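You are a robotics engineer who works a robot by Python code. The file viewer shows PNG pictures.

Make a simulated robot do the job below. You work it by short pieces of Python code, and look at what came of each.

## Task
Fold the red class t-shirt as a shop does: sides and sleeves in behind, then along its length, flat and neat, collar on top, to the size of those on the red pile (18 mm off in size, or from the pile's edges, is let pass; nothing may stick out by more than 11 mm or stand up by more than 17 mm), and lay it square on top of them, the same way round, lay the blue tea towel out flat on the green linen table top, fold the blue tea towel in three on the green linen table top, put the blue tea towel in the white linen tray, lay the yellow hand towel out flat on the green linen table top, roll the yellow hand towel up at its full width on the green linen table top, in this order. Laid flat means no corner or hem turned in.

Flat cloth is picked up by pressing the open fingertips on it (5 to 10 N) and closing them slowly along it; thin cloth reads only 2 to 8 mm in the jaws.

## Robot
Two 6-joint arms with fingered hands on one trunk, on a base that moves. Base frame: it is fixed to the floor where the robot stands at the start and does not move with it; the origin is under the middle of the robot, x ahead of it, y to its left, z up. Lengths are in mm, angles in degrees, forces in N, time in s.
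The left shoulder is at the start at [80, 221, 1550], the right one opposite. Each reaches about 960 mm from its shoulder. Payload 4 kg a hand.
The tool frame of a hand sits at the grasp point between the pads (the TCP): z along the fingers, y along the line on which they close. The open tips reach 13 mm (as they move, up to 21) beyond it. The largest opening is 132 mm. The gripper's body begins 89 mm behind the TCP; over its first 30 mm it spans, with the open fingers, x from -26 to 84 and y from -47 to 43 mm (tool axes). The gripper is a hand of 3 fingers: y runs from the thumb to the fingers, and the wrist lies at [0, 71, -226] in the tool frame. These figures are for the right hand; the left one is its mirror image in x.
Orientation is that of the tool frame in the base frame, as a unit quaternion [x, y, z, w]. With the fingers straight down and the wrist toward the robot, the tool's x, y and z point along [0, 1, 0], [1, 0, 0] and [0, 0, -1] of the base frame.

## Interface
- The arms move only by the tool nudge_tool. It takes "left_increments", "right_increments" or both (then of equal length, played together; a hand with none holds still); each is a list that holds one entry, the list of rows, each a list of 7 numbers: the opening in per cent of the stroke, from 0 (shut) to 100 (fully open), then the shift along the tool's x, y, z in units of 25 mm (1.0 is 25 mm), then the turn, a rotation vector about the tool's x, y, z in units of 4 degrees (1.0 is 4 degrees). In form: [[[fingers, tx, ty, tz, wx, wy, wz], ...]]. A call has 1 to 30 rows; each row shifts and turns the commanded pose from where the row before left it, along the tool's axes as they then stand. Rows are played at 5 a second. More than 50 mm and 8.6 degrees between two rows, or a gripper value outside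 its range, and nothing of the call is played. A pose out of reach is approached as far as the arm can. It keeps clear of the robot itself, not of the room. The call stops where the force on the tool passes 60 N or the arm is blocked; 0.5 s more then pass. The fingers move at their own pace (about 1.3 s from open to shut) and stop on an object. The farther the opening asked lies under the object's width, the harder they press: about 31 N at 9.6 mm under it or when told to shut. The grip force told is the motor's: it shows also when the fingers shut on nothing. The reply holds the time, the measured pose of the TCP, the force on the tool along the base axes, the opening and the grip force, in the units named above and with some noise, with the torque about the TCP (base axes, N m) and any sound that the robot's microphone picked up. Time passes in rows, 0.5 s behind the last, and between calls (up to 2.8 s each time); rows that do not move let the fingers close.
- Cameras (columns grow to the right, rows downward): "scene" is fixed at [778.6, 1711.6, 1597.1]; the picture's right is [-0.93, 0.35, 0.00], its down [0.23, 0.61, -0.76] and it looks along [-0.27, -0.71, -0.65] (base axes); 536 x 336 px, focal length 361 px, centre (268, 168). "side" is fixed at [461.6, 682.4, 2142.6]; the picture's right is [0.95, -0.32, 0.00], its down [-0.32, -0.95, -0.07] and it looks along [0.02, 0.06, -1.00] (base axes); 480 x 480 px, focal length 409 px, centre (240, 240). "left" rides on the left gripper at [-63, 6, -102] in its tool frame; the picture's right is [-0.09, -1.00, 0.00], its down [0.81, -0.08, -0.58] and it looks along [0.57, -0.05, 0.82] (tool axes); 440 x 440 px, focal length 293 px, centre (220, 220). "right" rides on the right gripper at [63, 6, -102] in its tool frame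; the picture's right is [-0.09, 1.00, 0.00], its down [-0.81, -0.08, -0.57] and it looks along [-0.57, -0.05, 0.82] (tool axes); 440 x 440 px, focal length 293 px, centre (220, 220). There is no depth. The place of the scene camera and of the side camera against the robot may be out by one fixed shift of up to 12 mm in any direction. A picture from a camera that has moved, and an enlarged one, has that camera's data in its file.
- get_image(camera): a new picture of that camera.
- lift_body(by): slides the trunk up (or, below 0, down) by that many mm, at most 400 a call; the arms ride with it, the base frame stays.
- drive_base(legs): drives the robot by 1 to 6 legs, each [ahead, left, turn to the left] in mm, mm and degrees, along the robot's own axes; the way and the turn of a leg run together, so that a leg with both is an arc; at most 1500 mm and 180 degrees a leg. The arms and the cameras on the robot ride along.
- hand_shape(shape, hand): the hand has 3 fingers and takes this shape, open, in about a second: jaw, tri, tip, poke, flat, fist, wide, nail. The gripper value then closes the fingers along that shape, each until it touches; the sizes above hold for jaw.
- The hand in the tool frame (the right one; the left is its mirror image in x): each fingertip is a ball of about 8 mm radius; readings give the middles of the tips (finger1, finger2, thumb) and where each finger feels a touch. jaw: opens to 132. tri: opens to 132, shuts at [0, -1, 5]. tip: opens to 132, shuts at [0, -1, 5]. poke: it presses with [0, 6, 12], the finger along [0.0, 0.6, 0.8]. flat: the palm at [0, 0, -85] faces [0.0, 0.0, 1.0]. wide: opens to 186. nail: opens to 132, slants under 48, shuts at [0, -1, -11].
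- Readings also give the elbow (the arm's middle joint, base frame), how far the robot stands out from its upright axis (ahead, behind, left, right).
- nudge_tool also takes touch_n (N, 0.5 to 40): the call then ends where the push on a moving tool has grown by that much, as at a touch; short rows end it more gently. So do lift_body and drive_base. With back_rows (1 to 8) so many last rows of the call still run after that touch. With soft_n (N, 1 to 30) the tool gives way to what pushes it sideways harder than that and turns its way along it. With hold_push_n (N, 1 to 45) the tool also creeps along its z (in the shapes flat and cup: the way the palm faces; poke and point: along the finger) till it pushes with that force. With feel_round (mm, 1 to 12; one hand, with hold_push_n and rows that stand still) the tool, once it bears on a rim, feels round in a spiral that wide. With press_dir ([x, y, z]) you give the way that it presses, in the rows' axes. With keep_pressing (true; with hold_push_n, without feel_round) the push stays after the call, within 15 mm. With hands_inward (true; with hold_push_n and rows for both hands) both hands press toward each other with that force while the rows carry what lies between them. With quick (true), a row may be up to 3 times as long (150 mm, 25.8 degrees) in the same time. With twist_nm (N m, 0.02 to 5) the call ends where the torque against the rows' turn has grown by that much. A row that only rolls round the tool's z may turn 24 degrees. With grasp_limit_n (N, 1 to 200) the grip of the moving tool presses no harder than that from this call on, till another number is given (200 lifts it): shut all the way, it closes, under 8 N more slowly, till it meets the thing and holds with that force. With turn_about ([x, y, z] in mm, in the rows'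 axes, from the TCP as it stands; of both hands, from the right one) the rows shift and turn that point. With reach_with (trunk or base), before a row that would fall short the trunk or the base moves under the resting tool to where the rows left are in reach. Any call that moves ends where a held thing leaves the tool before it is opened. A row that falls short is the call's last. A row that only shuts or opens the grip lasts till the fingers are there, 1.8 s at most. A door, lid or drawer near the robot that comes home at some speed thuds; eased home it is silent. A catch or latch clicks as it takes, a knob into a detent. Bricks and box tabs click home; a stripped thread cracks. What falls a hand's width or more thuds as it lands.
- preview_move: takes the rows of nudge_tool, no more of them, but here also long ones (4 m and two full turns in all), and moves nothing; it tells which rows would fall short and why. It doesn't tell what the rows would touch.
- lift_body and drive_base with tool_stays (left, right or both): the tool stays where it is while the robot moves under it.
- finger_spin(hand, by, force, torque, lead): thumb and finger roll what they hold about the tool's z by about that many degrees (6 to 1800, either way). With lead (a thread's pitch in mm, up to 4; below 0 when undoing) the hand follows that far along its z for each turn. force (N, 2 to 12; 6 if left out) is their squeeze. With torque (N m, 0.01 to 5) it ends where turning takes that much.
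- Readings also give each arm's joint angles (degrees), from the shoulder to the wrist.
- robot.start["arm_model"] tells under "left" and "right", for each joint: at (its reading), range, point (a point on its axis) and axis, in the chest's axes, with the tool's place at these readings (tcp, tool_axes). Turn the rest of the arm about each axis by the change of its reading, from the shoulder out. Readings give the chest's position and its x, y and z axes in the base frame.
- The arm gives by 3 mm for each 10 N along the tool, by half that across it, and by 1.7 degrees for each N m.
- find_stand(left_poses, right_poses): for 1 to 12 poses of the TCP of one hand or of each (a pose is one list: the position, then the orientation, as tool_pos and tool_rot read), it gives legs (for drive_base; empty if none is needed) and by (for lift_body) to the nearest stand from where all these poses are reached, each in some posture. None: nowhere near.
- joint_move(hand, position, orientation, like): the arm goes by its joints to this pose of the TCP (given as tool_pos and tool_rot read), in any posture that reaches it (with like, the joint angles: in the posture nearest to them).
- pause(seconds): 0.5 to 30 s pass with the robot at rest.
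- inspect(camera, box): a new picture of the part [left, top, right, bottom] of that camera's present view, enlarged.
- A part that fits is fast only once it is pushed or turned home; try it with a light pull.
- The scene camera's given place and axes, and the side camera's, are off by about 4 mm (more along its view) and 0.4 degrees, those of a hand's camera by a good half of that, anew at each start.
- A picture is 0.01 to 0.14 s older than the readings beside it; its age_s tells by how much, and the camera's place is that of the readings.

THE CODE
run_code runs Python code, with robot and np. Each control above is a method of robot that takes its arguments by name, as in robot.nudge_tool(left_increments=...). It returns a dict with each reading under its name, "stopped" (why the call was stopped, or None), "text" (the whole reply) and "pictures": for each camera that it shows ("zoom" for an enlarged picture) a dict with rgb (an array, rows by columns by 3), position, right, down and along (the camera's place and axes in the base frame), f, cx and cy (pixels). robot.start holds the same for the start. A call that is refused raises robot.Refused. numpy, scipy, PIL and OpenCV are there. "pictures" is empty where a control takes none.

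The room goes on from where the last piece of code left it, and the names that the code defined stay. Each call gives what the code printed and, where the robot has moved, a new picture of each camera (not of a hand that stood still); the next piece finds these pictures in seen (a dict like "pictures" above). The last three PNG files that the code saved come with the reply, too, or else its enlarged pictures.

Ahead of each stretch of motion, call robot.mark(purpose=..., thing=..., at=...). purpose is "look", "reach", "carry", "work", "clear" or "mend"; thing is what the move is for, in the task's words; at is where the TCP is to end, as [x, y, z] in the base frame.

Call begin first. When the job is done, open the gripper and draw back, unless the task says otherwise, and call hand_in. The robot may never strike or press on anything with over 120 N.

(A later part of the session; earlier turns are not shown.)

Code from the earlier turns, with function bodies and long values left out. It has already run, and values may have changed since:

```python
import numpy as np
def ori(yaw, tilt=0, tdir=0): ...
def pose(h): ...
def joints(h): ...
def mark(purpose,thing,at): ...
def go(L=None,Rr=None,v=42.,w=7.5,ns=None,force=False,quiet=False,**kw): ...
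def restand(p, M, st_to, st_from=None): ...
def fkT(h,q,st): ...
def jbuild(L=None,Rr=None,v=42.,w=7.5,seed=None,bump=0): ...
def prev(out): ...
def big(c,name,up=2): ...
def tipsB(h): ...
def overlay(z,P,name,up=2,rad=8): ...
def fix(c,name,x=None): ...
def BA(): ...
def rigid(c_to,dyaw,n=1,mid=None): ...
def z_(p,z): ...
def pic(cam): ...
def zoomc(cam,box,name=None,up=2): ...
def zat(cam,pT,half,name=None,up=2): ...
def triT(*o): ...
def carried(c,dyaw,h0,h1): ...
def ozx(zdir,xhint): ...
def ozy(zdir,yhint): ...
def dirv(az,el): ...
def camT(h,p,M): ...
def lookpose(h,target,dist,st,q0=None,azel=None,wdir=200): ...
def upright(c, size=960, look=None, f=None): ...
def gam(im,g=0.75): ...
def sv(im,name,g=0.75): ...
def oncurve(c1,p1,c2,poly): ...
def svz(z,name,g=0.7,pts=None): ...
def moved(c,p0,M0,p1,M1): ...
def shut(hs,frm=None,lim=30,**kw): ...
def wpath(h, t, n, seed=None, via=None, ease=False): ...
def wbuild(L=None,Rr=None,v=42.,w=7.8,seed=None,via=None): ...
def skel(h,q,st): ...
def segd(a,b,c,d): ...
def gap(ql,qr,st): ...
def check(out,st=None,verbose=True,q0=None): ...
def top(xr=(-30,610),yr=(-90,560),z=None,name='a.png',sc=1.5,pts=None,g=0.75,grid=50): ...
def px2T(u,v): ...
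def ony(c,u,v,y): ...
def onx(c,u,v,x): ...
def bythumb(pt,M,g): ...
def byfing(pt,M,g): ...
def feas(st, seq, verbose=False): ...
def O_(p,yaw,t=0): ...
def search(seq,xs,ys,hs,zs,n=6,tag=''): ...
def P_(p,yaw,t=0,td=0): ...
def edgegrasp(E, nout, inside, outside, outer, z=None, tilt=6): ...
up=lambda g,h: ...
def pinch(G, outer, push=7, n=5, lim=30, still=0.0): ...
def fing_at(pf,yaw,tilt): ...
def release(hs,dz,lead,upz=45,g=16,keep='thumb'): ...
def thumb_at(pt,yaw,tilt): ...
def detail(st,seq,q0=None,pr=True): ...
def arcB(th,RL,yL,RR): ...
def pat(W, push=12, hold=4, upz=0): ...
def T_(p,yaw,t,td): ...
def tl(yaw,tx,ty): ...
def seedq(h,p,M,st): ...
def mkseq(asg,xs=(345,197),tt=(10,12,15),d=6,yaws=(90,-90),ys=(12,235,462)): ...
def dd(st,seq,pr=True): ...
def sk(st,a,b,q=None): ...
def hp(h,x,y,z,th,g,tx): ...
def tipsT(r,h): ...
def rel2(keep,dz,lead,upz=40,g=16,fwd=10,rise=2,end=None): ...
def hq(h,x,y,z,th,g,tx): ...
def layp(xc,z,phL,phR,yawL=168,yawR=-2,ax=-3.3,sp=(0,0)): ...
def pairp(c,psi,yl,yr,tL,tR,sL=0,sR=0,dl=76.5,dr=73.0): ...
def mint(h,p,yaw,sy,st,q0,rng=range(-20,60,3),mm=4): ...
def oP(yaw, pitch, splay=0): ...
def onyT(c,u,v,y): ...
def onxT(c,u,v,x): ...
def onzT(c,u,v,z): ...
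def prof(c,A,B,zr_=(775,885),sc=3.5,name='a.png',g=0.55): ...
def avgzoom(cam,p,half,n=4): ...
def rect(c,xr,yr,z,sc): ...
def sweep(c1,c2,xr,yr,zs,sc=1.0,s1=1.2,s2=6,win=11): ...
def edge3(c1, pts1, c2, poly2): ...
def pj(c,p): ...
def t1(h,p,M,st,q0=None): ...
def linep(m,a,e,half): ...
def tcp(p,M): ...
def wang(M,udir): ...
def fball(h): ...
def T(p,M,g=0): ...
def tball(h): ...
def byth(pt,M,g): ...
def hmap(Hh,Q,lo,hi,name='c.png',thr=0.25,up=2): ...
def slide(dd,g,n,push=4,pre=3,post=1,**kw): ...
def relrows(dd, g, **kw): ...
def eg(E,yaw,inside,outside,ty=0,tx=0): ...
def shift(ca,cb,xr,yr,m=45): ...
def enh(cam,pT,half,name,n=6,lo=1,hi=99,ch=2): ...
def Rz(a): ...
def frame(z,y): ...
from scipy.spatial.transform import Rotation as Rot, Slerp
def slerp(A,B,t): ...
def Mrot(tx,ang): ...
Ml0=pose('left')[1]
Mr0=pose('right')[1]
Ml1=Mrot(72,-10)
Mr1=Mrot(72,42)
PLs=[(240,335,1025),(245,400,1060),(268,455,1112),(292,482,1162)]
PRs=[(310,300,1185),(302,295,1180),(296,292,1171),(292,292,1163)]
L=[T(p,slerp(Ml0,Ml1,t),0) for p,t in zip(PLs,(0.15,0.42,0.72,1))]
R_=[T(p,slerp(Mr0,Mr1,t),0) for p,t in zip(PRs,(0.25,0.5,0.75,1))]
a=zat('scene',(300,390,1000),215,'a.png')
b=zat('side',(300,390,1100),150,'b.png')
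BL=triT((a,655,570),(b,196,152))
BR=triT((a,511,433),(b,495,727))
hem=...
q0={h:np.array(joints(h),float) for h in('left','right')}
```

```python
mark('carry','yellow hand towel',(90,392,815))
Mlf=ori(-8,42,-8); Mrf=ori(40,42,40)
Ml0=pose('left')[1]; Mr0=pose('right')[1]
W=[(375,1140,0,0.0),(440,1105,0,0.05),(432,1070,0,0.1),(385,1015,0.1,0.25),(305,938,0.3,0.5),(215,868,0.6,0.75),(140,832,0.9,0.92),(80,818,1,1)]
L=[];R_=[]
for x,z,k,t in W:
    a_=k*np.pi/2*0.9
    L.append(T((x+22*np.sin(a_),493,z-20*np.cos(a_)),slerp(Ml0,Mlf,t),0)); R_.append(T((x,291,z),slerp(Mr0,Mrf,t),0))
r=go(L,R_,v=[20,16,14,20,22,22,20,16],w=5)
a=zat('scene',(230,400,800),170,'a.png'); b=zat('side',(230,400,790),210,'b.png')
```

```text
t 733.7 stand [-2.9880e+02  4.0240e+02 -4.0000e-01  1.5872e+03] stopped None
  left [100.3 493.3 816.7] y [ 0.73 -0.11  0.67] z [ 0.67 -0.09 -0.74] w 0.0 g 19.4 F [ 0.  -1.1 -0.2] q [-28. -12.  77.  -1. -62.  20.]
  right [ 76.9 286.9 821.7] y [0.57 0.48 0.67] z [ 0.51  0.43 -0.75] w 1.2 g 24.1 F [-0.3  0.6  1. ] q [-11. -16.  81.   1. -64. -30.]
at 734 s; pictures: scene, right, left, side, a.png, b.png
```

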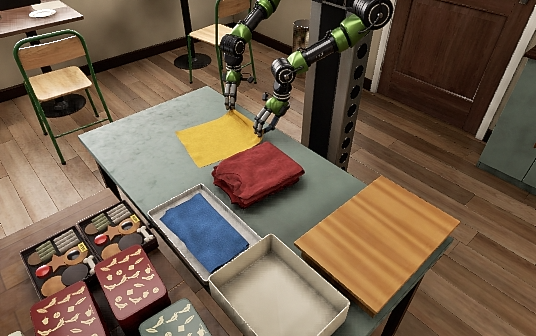

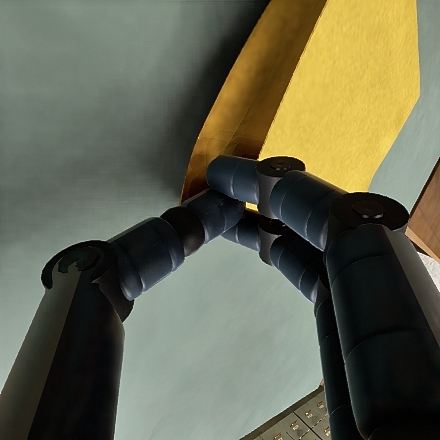

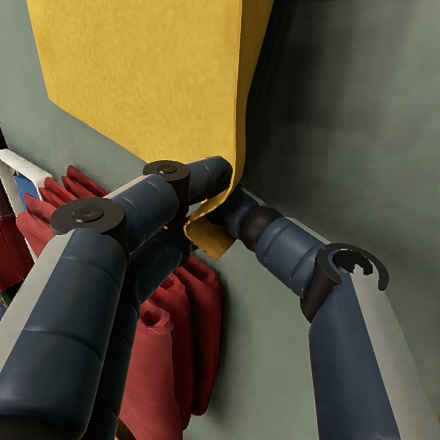

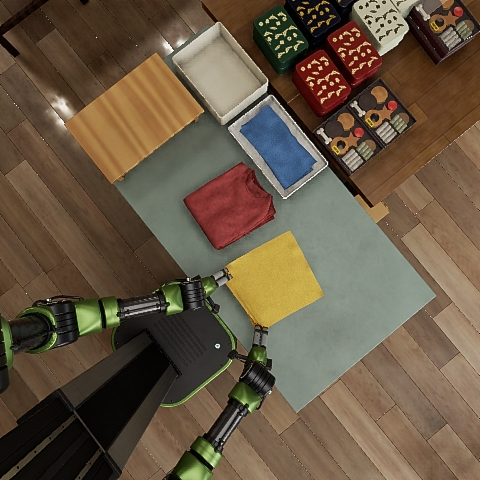

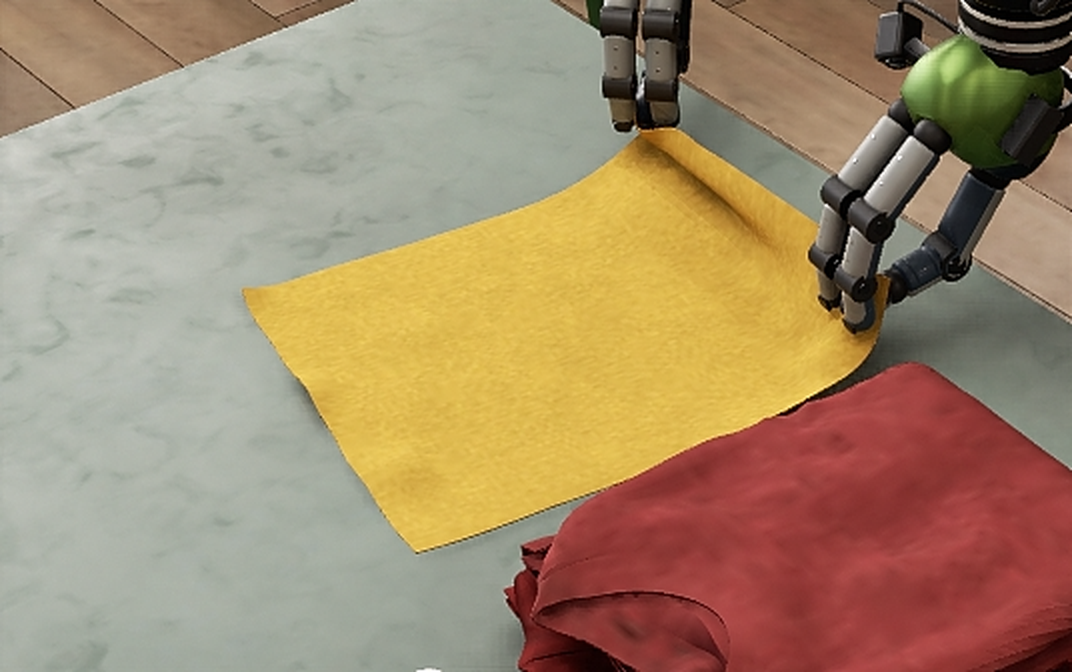

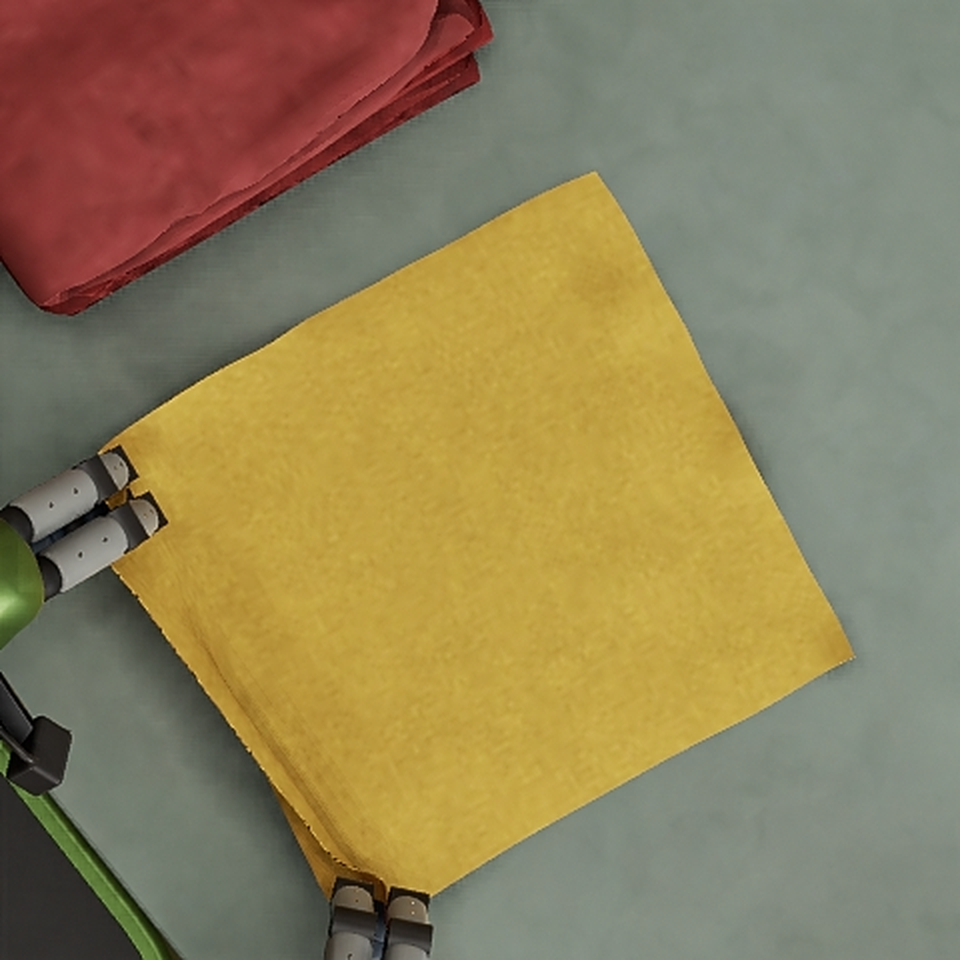

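```python
for nm,uv in [('farL',(596,172)),('farR',(854,657)),('sideL',(300,322)),('sideL2',(170,402)),('sideR',(600,796)),('sideR2',(445,886)),('belly',(300,840)),('belly2',(330,895))]: print(nm,onzT(b,*uv,783))
cr=pic('right'); svz(cr,'c.png'); a2=zat('scene',(90,330,800),70,'a.png'); b2=zat('side',(90,330,800),70,'b.png')
```

```text
farL [356.7 474.8 783. ]
farR [309.7 237.7 783. ]
sideL [212.1 505.3 783. ]
sideL2 [145.  513.8 783. ]
sideR [184.1 260.8 783. ]
sideR2 [106.5 273.1 783. ]
belly [ 69.5 328.4 783. ]
belly2 [ 64.8 301.6 783. ]
at 736 s; pictures: c.png, a.png, b.png
```

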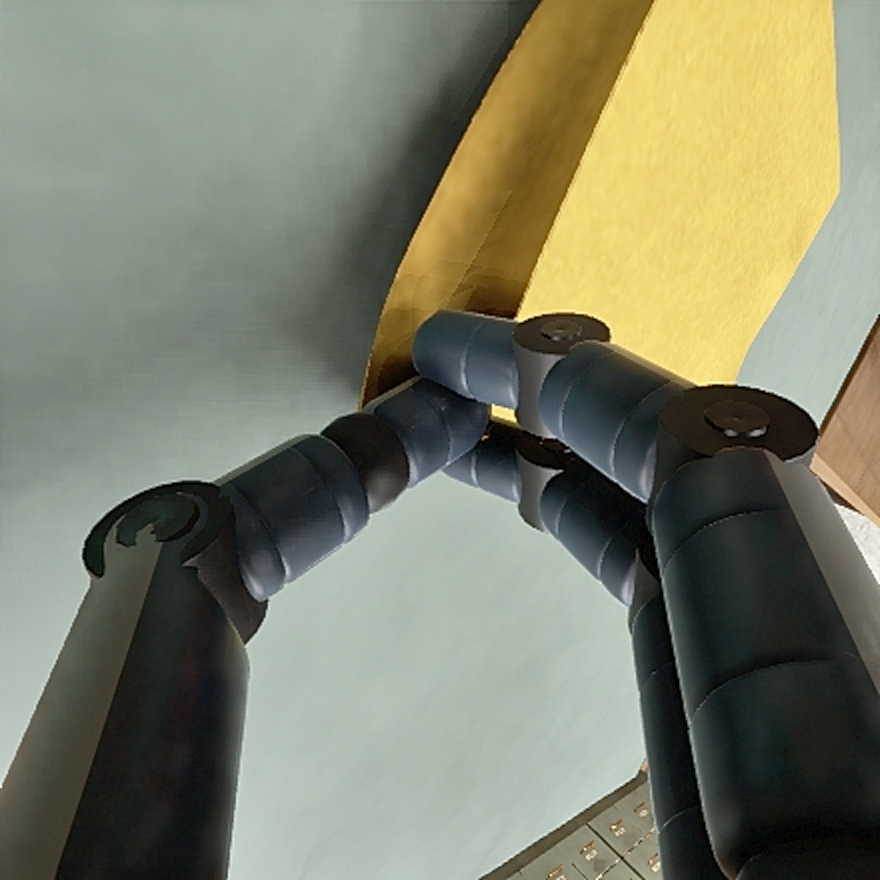

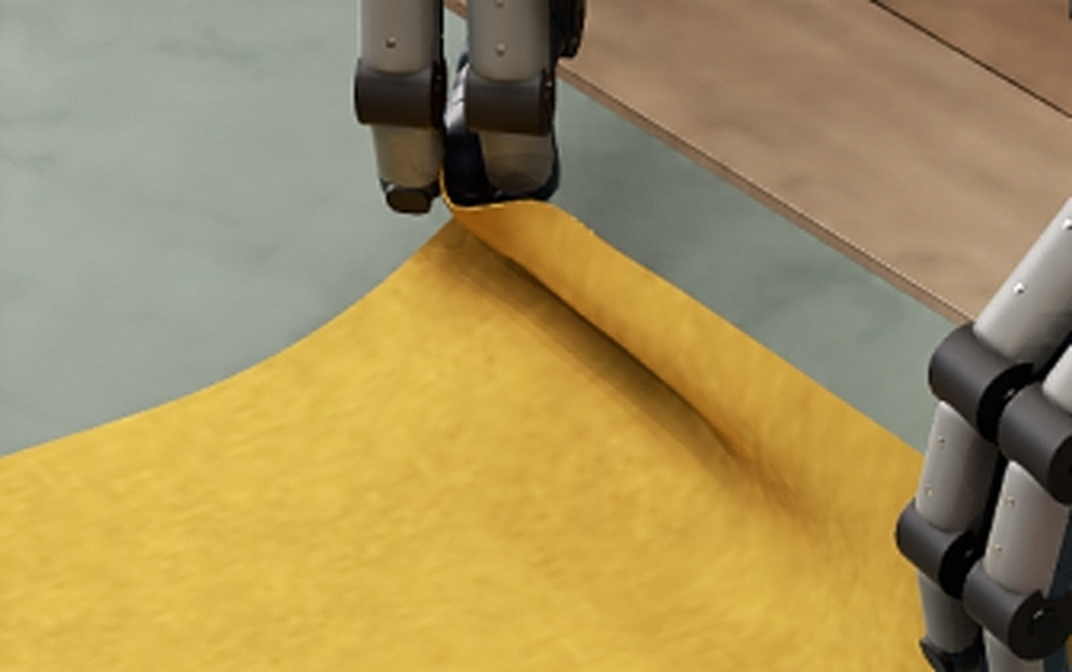

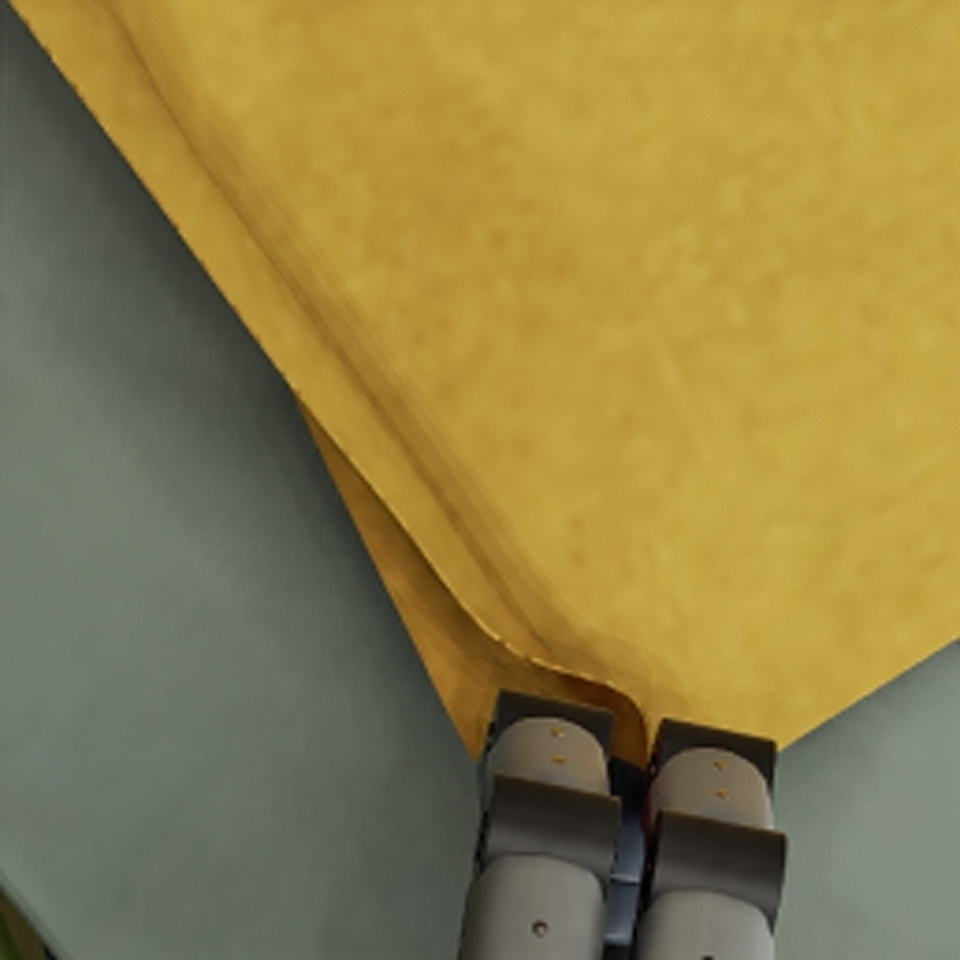

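```python
def rollz(M,a):
    a=np.radians(a); return M@np.array([[np.cos(a),-np.sin(a),0],[np.sin(a),np.cos(a),0],[0,0,1]])
Mr2=rollz(ori(40,48,40),-50); print(Mr2.round(2))
L=[T((70,494,813),Mlf,0),T((42,494,806),Mlf,0)]
R_=[T((66,288,816),slerp(Mrf,Mr2,0.5),0),T((48,286,807),Mr2,0)]
r=go(L,R_,v=10,w=5)
a=zat('scene',(60,380,800),110,'a.png'); b=zat('side',(170,390,790),200,'b.png'); cr=pic('right'); svz(cr,'c.png')
```

```text
[[-0.81 -0.16  0.57]
 [ 0.16  0.86  0.48]
 [-0.57  0.48 -0.67]]
t 739.0 stand [-2.9880e+02  4.0240e+02 -4.0000e-01  1.5868e+03] stopped None
  left [ 39.8 495.2 809.9] y [ 0.74 -0.1   0.67] z [ 0.66 -0.09 -0.75] w 0.0 g 20.4 F [ 0.2 -0.9 -0.1] q [-36. -19.  81.  -1. -60.  29.]
  right [ 44.9 283.9 808. ] y [-0.17  0.86  0.48] z [ 0.57  0.48 -0.67] w 1.2 g 23.7 F [-0.7 -0.3 -1.1] q [-24. -24.  77. -44. -34. -21.]
at 739 s; pictures: scene, right, left, side, a.png, b.png, c.png
```

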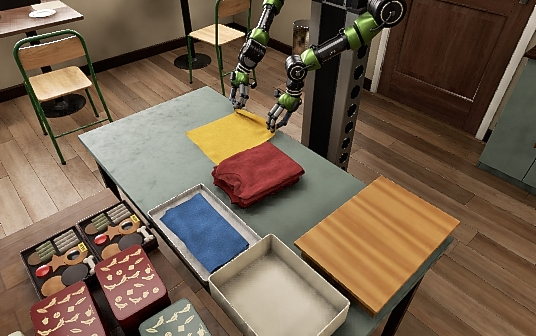

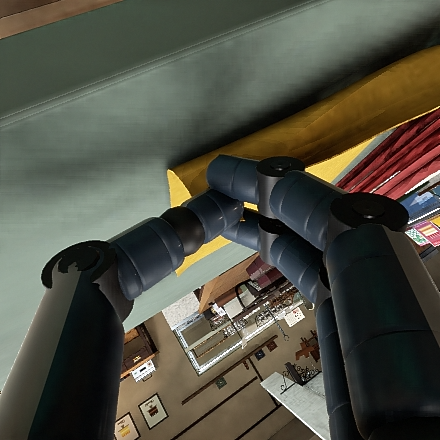

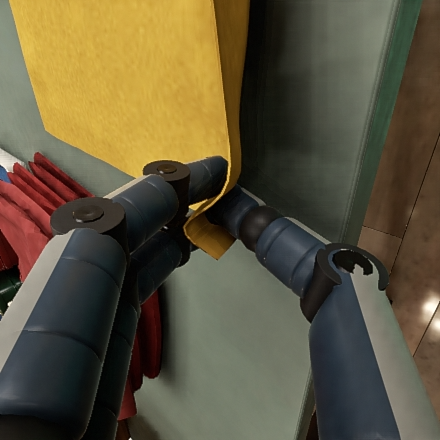

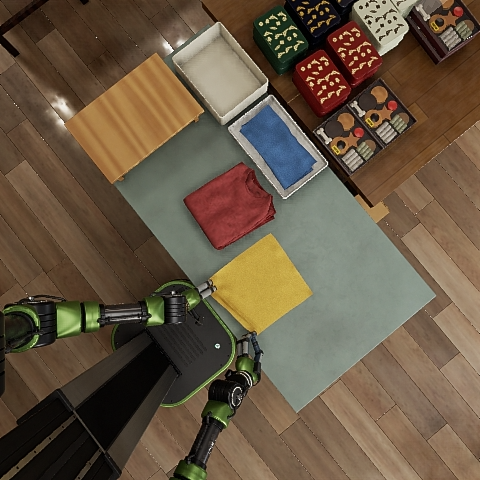

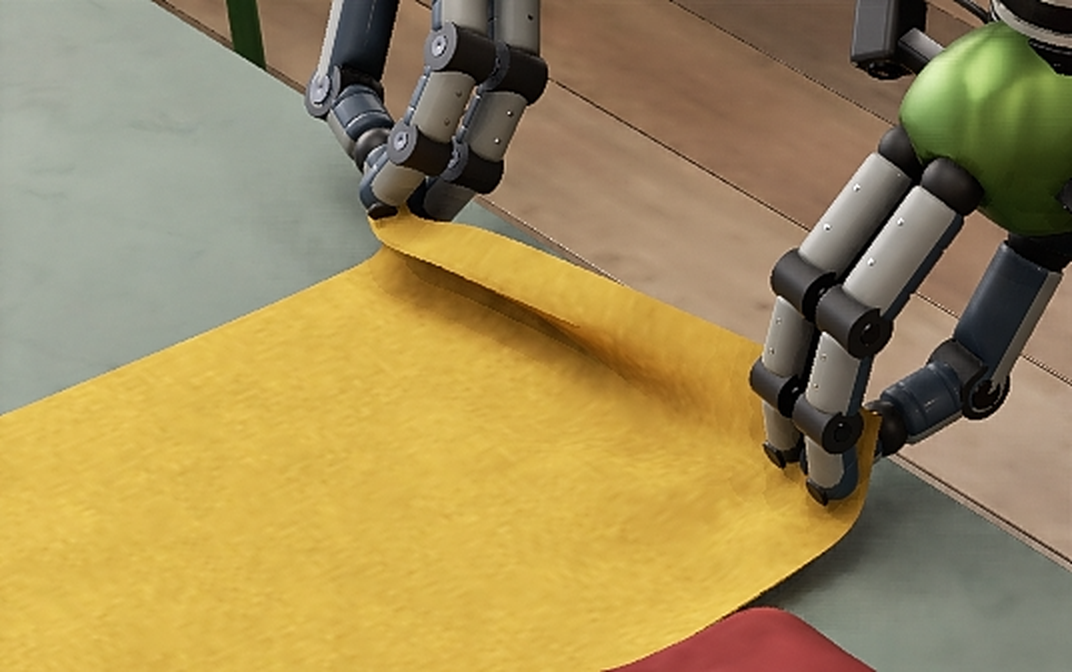

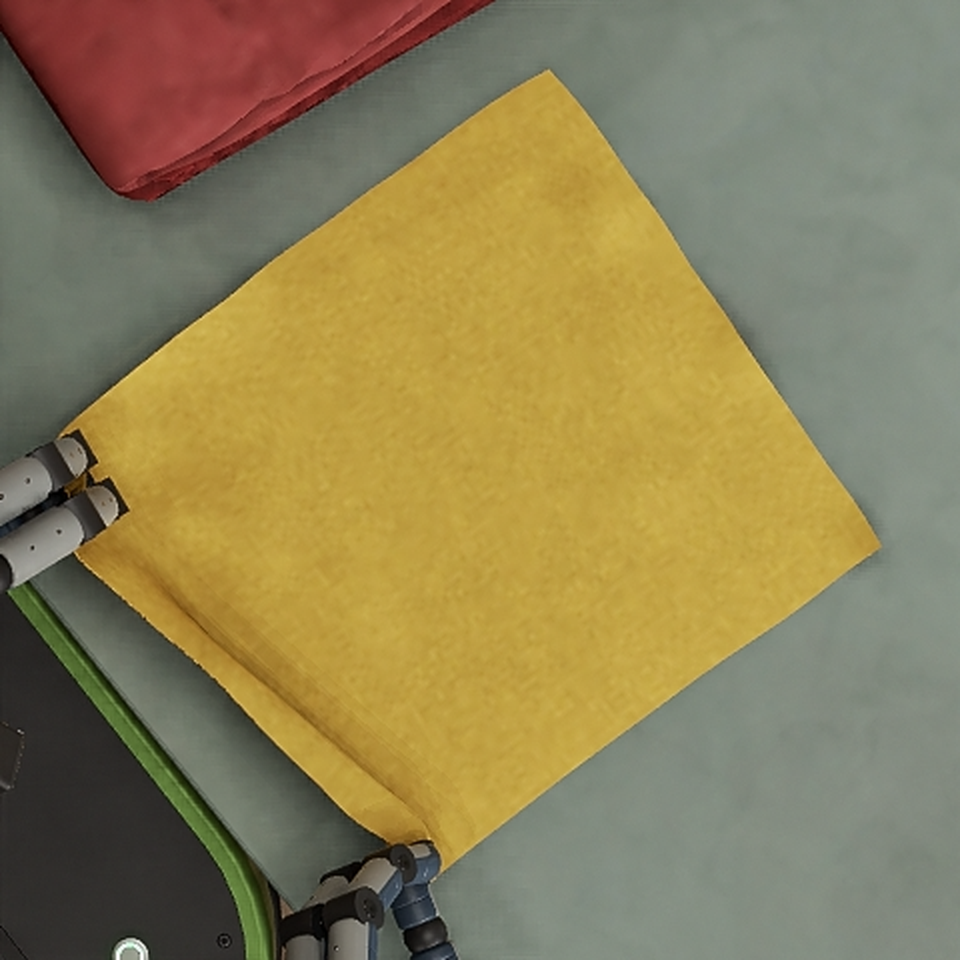

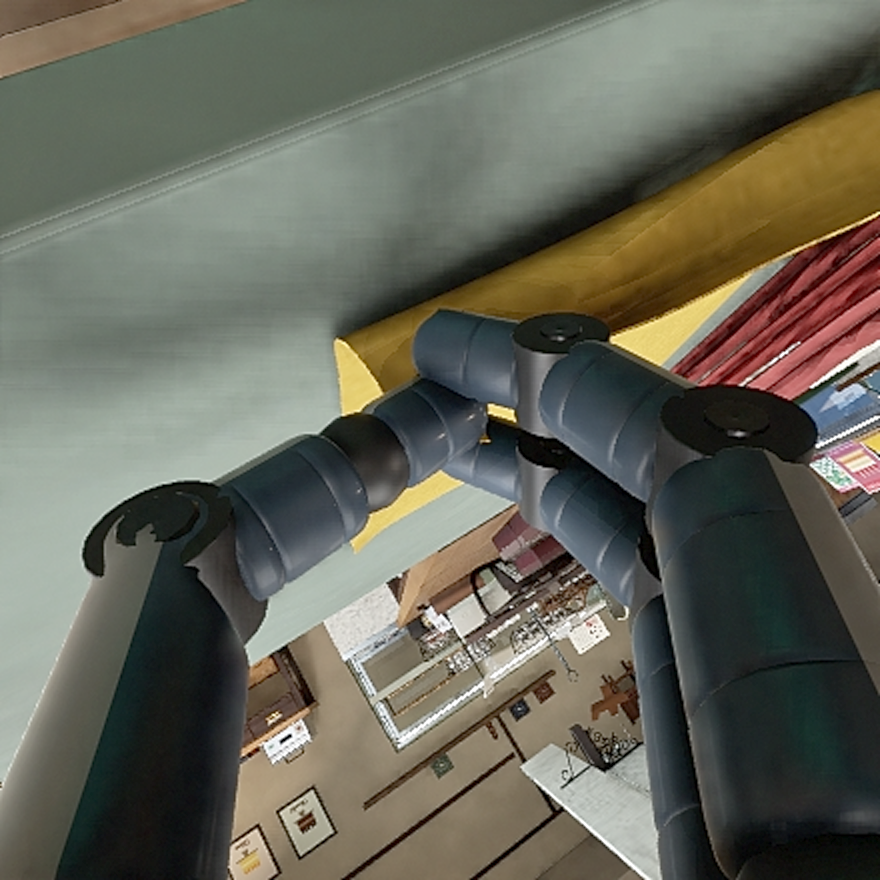

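```python
for nm,uv in [('farL',(549,70)),('farR',(881,545)),('sideL',(270,265)),('sideL2',(120,385)),('sideR',(650,710)),('sideR2',(470,850))]: print(nm,onzT(b,*uv,783))
print('belly',onzT(cr,340,340,790),onzT(cr,340,340,785),onzT(cr,600,220,788),onzT(cr,850,97,788))
print('hem',[h[0] for h in edge3(b,[(80,558),(140,612),(220,688),(290,760),(345,812),(390,840)],a,[(405,212),(450,222),(500,235),(580,268),(680,310),(760,346)])])
```

```text
farL [301.6 508.6 783. ]
farR [284.1 266.  783. ]
sideL [157.7 518.2 783. ]
sideL2 [ 76.9 518.4 783. ]
sideR [165.2 273.5 783. ]
sideR2 [ 70.2 275.7 783. ]
belly [ 36.9 273.2 790. ] [ 46.2 275.2 785. ] [ 43.  342.4 788. ] [ 42.3 429.3 788. ]
hem [array([ 29.7, 467.6, 829.7]), array([ 27.5, 440.2, 818.6]), array([ 33.7, 395.6, 817.3]), array([ 37.6, 354.6, 813.9]), array([ 41.6, 323.9, 810.5]), array([ 48.9, 303.3, 809.2])]
at 739 s; pictures: none, as the robot has not moved
```

```python
mark('clear','yellow hand towel',(0,285,860))
p,M=pose('right')
R_=[(p,M,16),(p-M[:,2]*22+[-4,0,-4],M,22),(np.array([-8,268,845.]),slerp(M,ori(10,42,10),0.4),28),(np.array([-10,290,865.]),ori(10,42,10),30)]
r=go(None,R_,v=[8,10,18,18],w=6,ns=[3,0,0,0])
a=zat('scene',(60,370,800),100,'a.png'); cr=pic('right'); svz(cr,'c.png'); b=zat('side',(170,390,790),200,'b.png')
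```

```text
t 744.1 stand [-2.9880e+02  4.0240e+02 -4.0000e-01  1.5868e+03] stopped None
  left [ 39.9 495.1 810. ] y [ 0.74 -0.1   0.67] z [ 0.66 -0.09 -0.75] w 0.0 g 20.0 F [-0.2 -0.  -0.1] q [-36. -19.  81.  -1. -60.  29.]
  right [-10.3 290.5 865.3] y [0.73 0.13 0.67] z [ 0.66  0.11 -0.74] w 36.6 g 0.1 F [-0.4  0.9 -0.6] q [-39. -30.  98.  -1. -66.  29.]
at 744 s; pictures: scene, right, side, a.png, c.png, b.png
```

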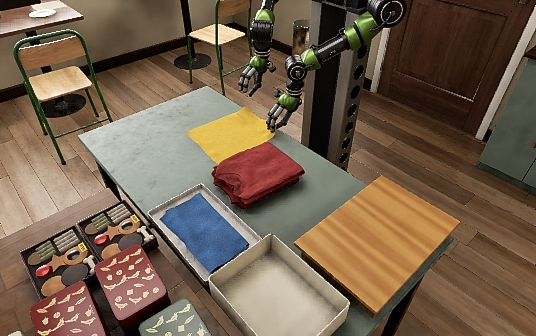

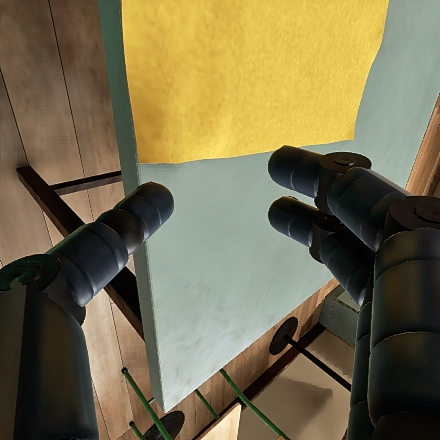

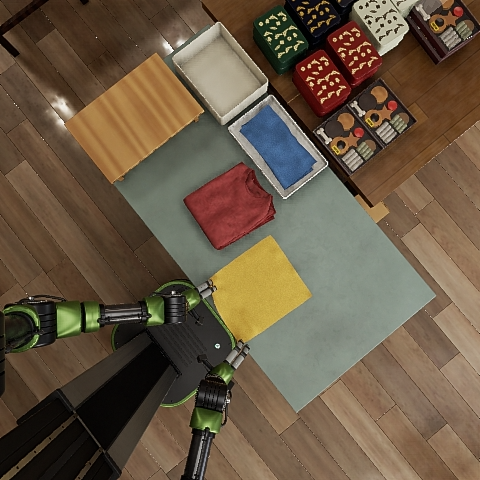

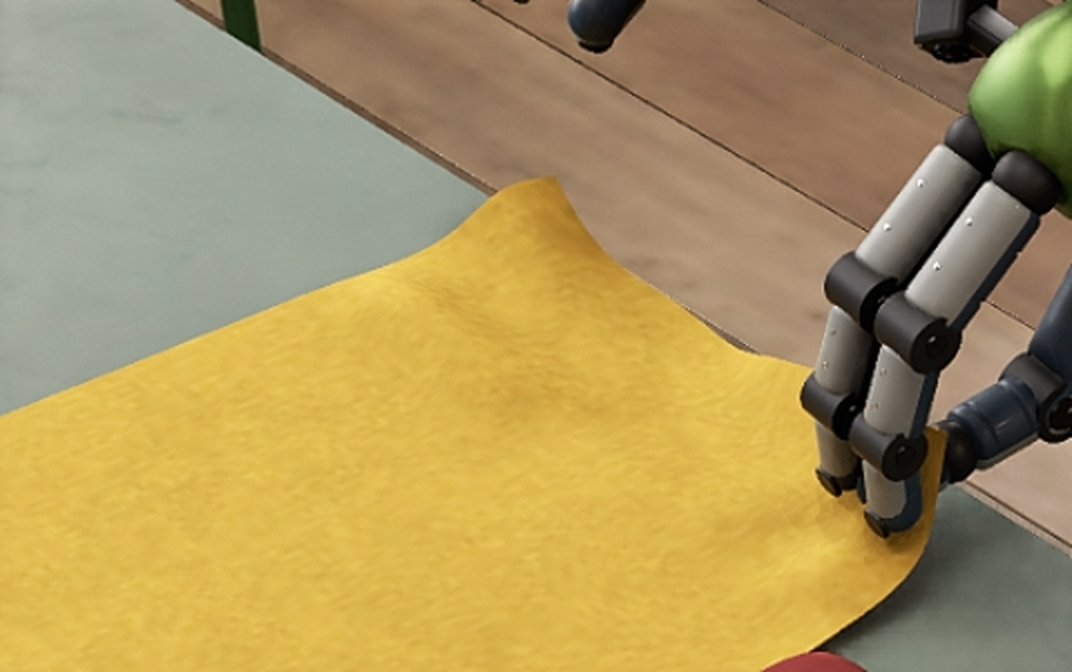

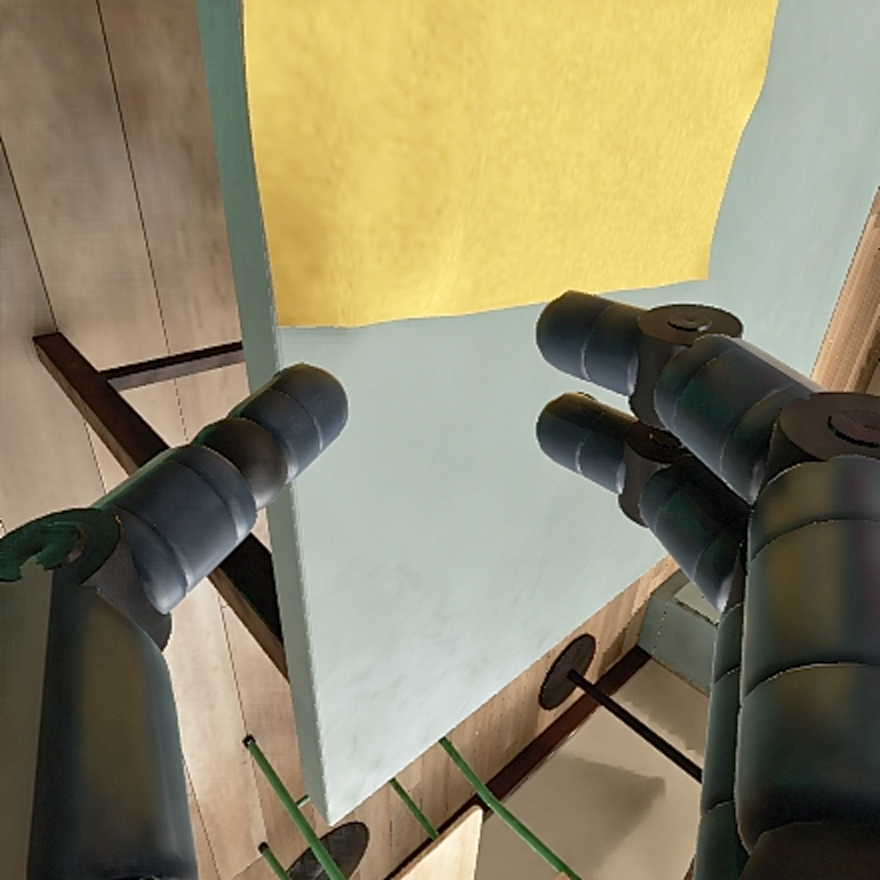

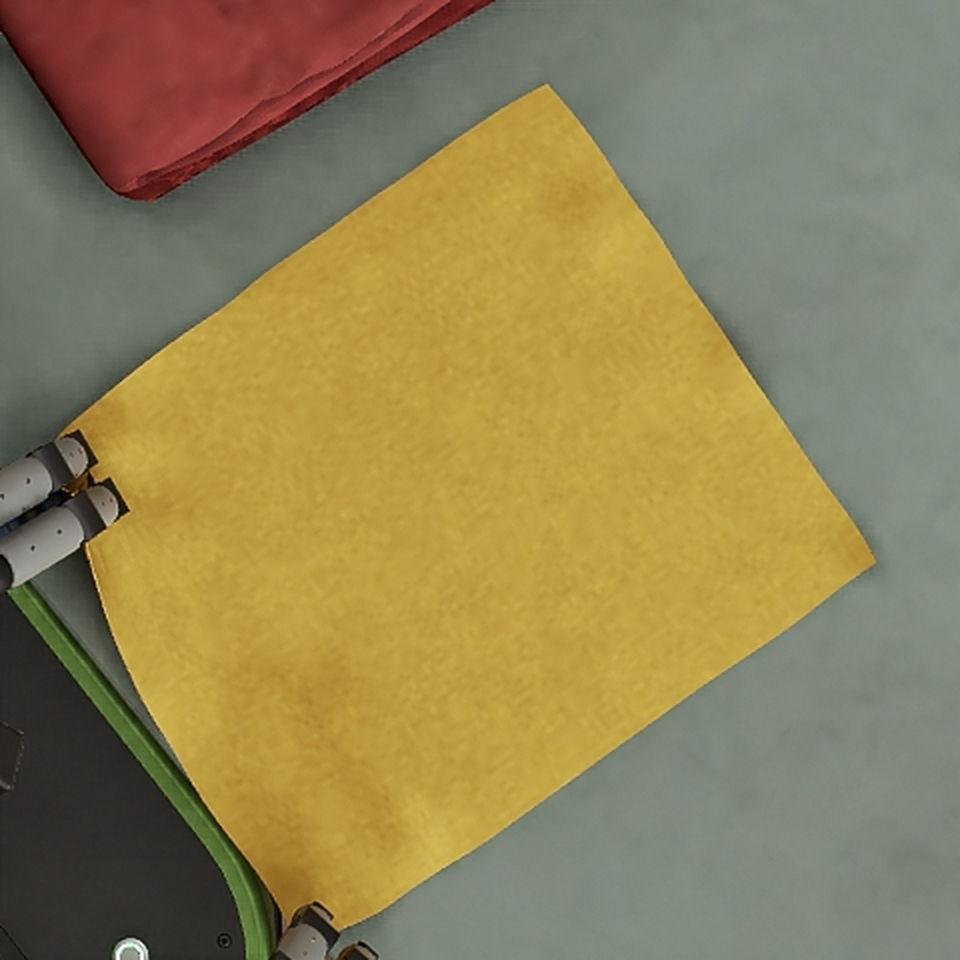

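```python
L=[bythumb((35,496,798),Mlf,14),bythumb((10,498,797),Mlf,18),bythumb((-16,500,799),Mlf,24),(np.array([-10,492,865.]),ori(-4,42,-4),30)]
r=go(L,None,v=[8,9,12,20],ns=[3,0,0,0])
a=zat('scene',(130,390,790),140,'a.png'); cl=pic('left'); svz(cl,'c.png'); b=zat('side',(150,390,790),200,'b.png')
```

```text
t 747.6 stand [-2.9880e+02  4.0240e+02 -4.0000e-01  1.5868e+03] stopped None
  left [-10.3 492.6 865.8] y [ 0.74 -0.05  0.67] z [ 0.67 -0.05 -0.74] w 38.5 g 0.1 F [0.  0.1 0.5] q [-49. -28.  97.  -2. -67.  45.]
  right [-10.5 290.6 865.4] y [0.73 0.13 0.67] z [ 0.66  0.11 -0.74] w 36.6 g 0.1 F [ 0.5 -0.5  0.5] q [-39. -30.  98.  -1. -66.  29.]
at 748 s; pictures: scene, left, side, a.png, c.png, b.png
```

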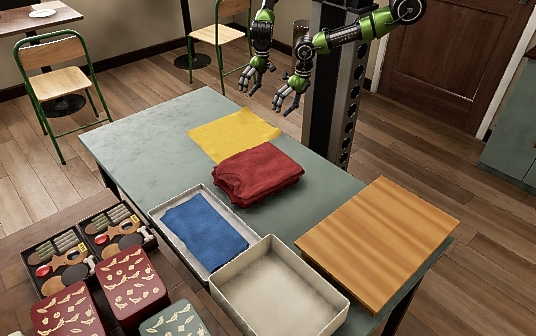

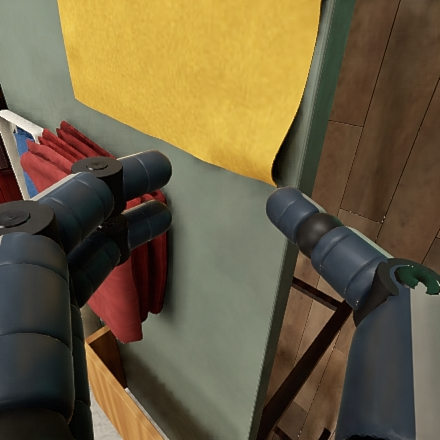

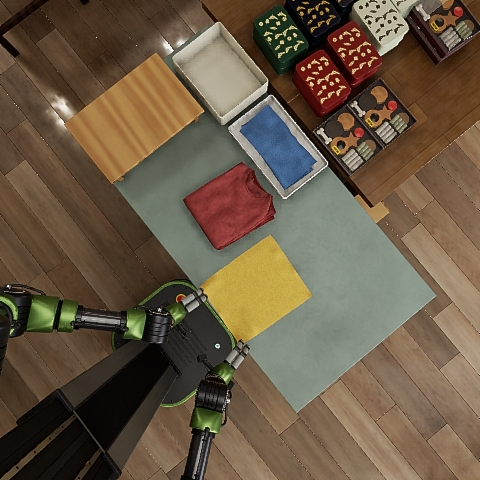

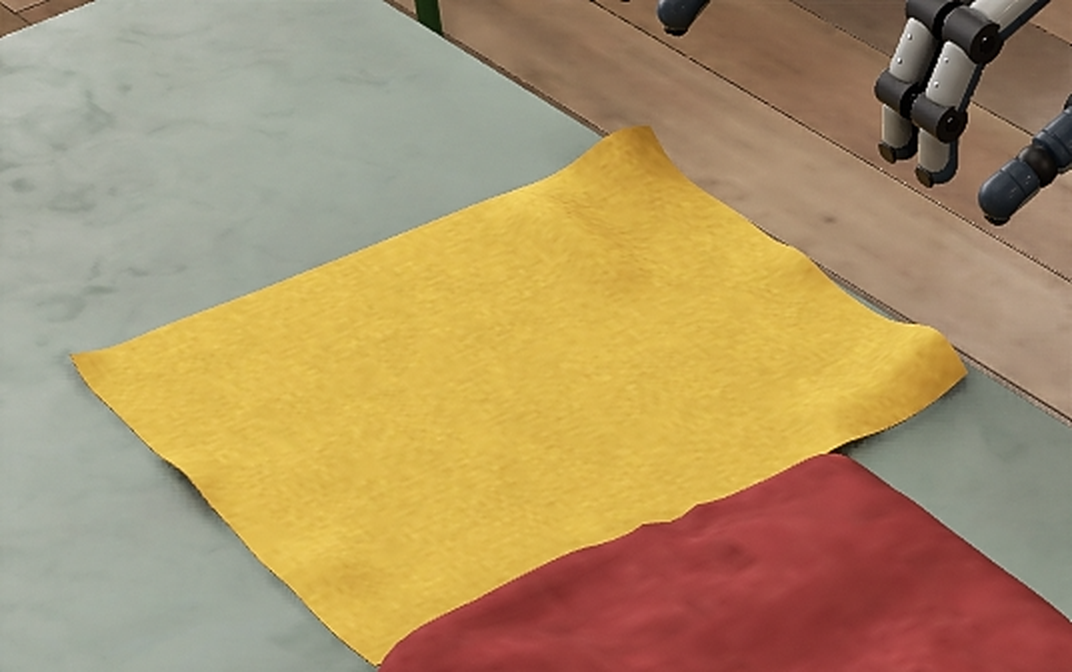

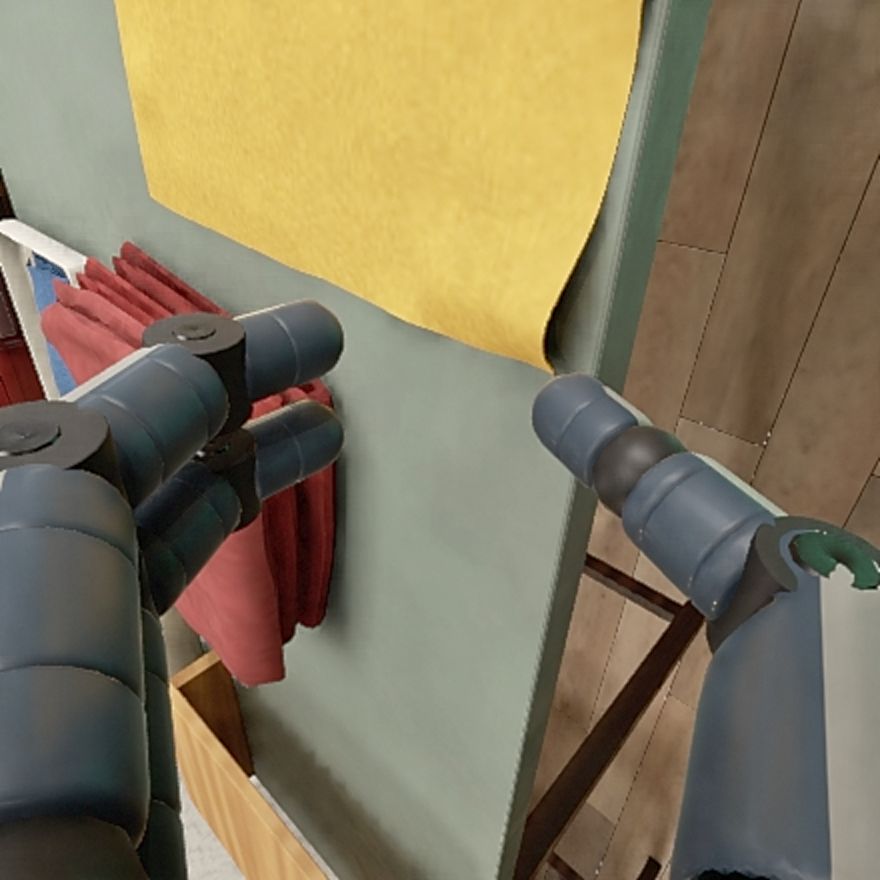

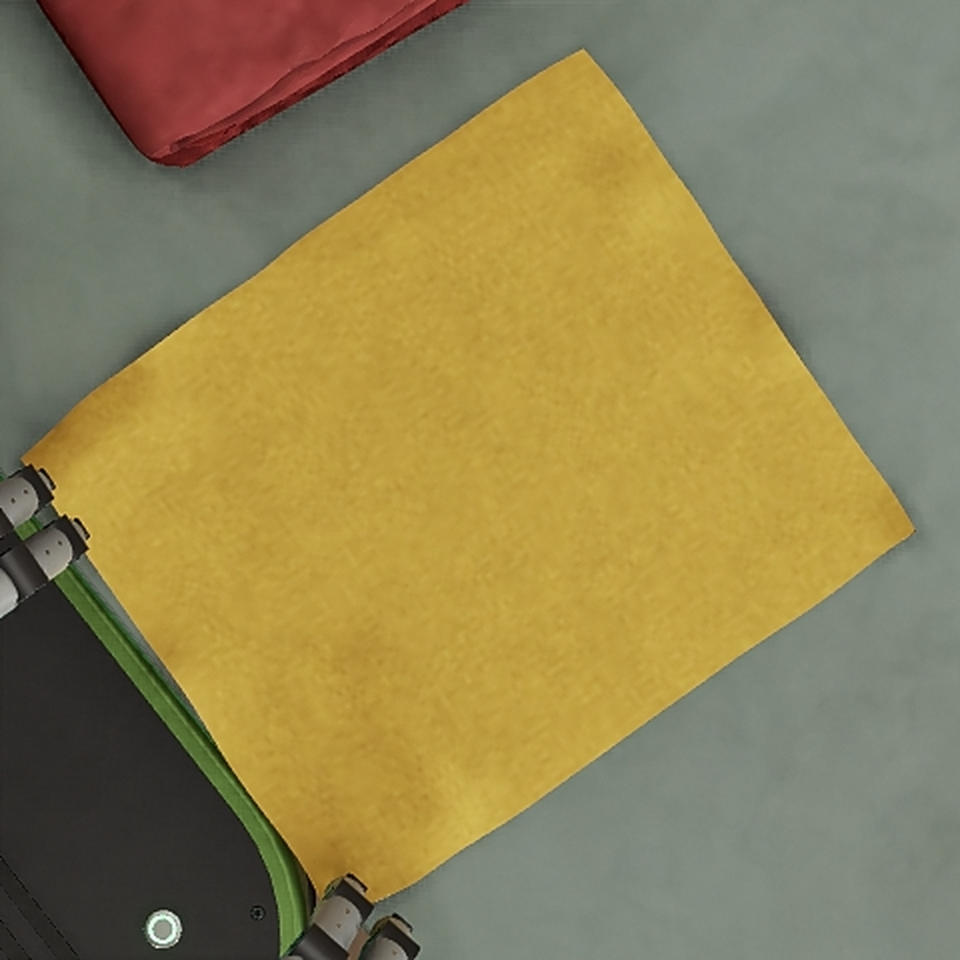

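```python
cr=pic('right'); svz(cr,'d.png')
print('NL',triT((a,968,375),(b,22,459),(cl,551,374)),'NR',triT((a,650,126),(cr,275,328)))
print('FL',triT((a,378,665),(b,582,49)),'FR',triT((a,71,355),(b,916,531)))
print('hem L',[h[0] for h in edge3(cl,[(545,335),(556,298),(580,255),(605,200),(625,110),(640,20)],a,[(968,375),(950,343),(925,325),(890,320),(850,293),(800,251),(760,230),(700,188)])])
print('hem R',[h[0] for h in edge3(cr,[(272,290),(262,220),(252,130),(245,30)],a,[(650,126),(672,160),(700,188),(760,230),(800,251),(850,293)])])
print('side R',[h[0] for h in edge3(cr,[(310,327),(350,328),(400,321),(450,316)],a,[(650,126),(615,130),(585,155),(550,177),(480,203)])])
print('table edge',onzT(cl,600,370,780),onzT(cl,655,60,780),onzT(cr,280,350,780),onzT(cr,262,200,780))
```

```text
NL (array([  8.9, 518.3, 785.1]), [1.4, 2.0, 2.1]) NR (array([ -8.2, 289.5, 792.7]), [1.5, 1.5])
FL (array([296.9, 504.8, 781.3]), [0.0, 0.0]) FR (array([277.9, 261.9, 785.7]), [0.0, 0.0])
hem L [array([  9.6, 501. , 795.6]), array([  8.7, 489.4, 793.9]), array([  6.4, 477.3, 787.8]), array([  4.3, 462.4, 782.4]), array([  3.4, 440. , 782.2]), array([  2.7, 420.9, 784.5])]
hem R [array([ -6.2, 298.7, 791.3]), array([ -3.9, 316.4, 784.8]), array([ -2.4, 338.4, 781.6]), array([ -1.5, 360.4, 781.3])]
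side R [array([  3.6, 286.7, 793.7]), array([ 24.7, 279.7, 783.3]), array([ 49.5, 276.6, 779.1]), array([ 74.7, 274.1, 779.3])]
table edge [ -3.4 513.3 780. ] [ -1.1 428.8 780. ] [1.000e-01 2.762e+02 7.800e+02] [ -0.8 320.9 780. ]
at 748 s; pictures: d.png
```

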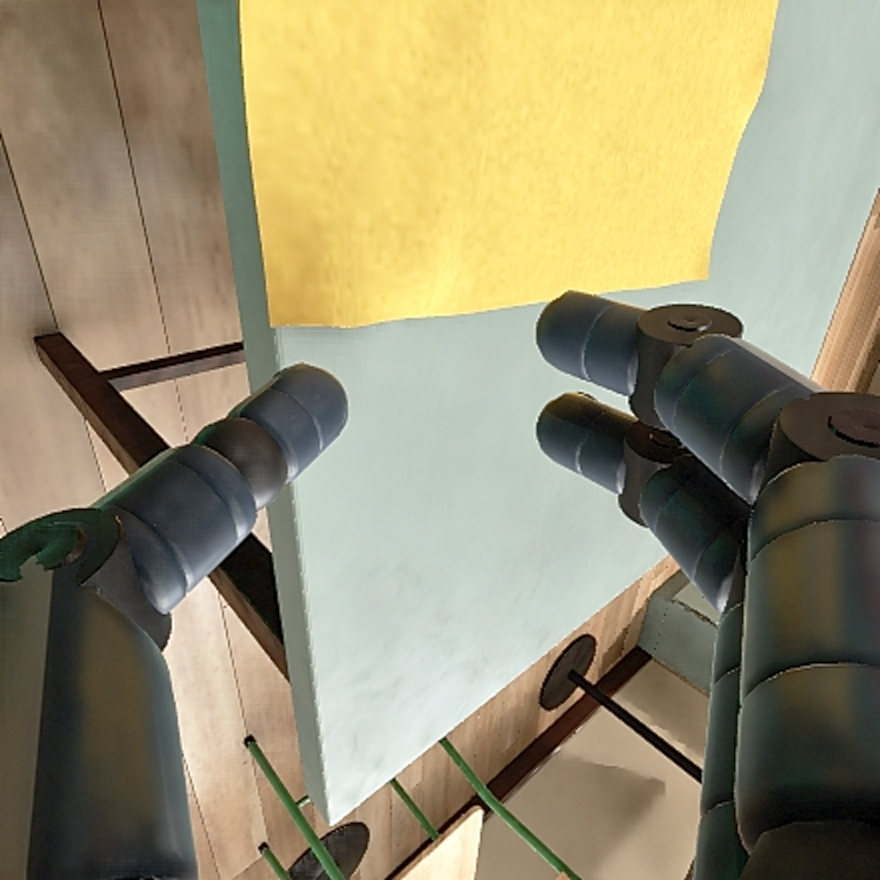

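```python
mark('work','yellow hand towel',(0,400,775))
ML=ori(-4,42,-4); MR=ori(8,42,8); g=42
L=[byfing((22,500,820),ML,g),byfing((22,500,796),ML,g),byfing((22,500,787.6),ML,g),byfing((24,500,787.6),ML,g),byfing((24,500,787.6),ML,g),byfing((22,500,840),ML,g)]
R_=[byfing((10,301,820),MR,g),byfing((10,301,796),MR,g),byfing((10,301,787.6),MR,g),byfing((27,301,787.6),MR,g),byfing((27,301,787.6),MR,g),byfing((24,301,840),MR,g)]
r=go(L[:5],R_[:5],ns=[3,2,2,4,1])
for h in ('left','right'): print(h,tipsT(r,h))
mark('clear','yellow hand towel',(-5,400,825))
r=go(L[5:],R_[5:],v=18)
a=zat('scene',(130,390,790),140,'a.png'); cl=pic('left'); cr=pic('right'); b=zat('side',(150,390,790),200,'b.png'); svz(cr,'d.png')
```

```text
t 750.1 stand [-2.9880e+02  4.0240e+02 -4.0000e-01  1.5868e+03] stopped None
  left [ -6.5 500.8 768. ] y [ 0.74 -0.05  0.67] z [ 0.67 -0.04 -0.74] w 55.6 g 0.0 F [-0.   0.8  0.9] q [-46. -19.  72.  -2. -51.  44.]
  right [ -2.4 296.8 769.2] y [0.73 0.1  0.67] z [ 0.67  0.09 -0.74] w 55.9 g 0.0 F [-0.3 -0.1  0. ] q [-40. -20.  72.  -2. -51.  33.]
left [array([ 22.2, 487.7, 787.7]), array([ 23.5, 510.8, 787.6]), array([-30.5, 503.1, 740.1])]
right [array([ 25.6, 313.7, 790.4]), array([ 28.2, 288.3, 788.6]), array([-27.7, 292.6, 741.6])]
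t 751.3 stand [-2.9880e+02  4.0240e+02 -4.0000e-01  1.5868e+03] stopped None
  left [ -7.3 501.5 818.5] y [ 0.74 -0.05  0.67] z [ 0.67 -0.05 -0.74] w 55.1 g 0.1 F [0.3 0.3 0.4] q [-45. -24.  86.  -2. -60.  42.]
  right [ -5.  297.4 817.5] y [0.73 0.1  0.67] z [ 0.67  0.09 -0.74] w 55.6 g 0.0 F [ 0.2 -0.4  0.1] q [-41. -25.  86.  -2. -59.  34.]
at 751 s; pictures: scene, right, left, side, a.png, b.png, d.png
```

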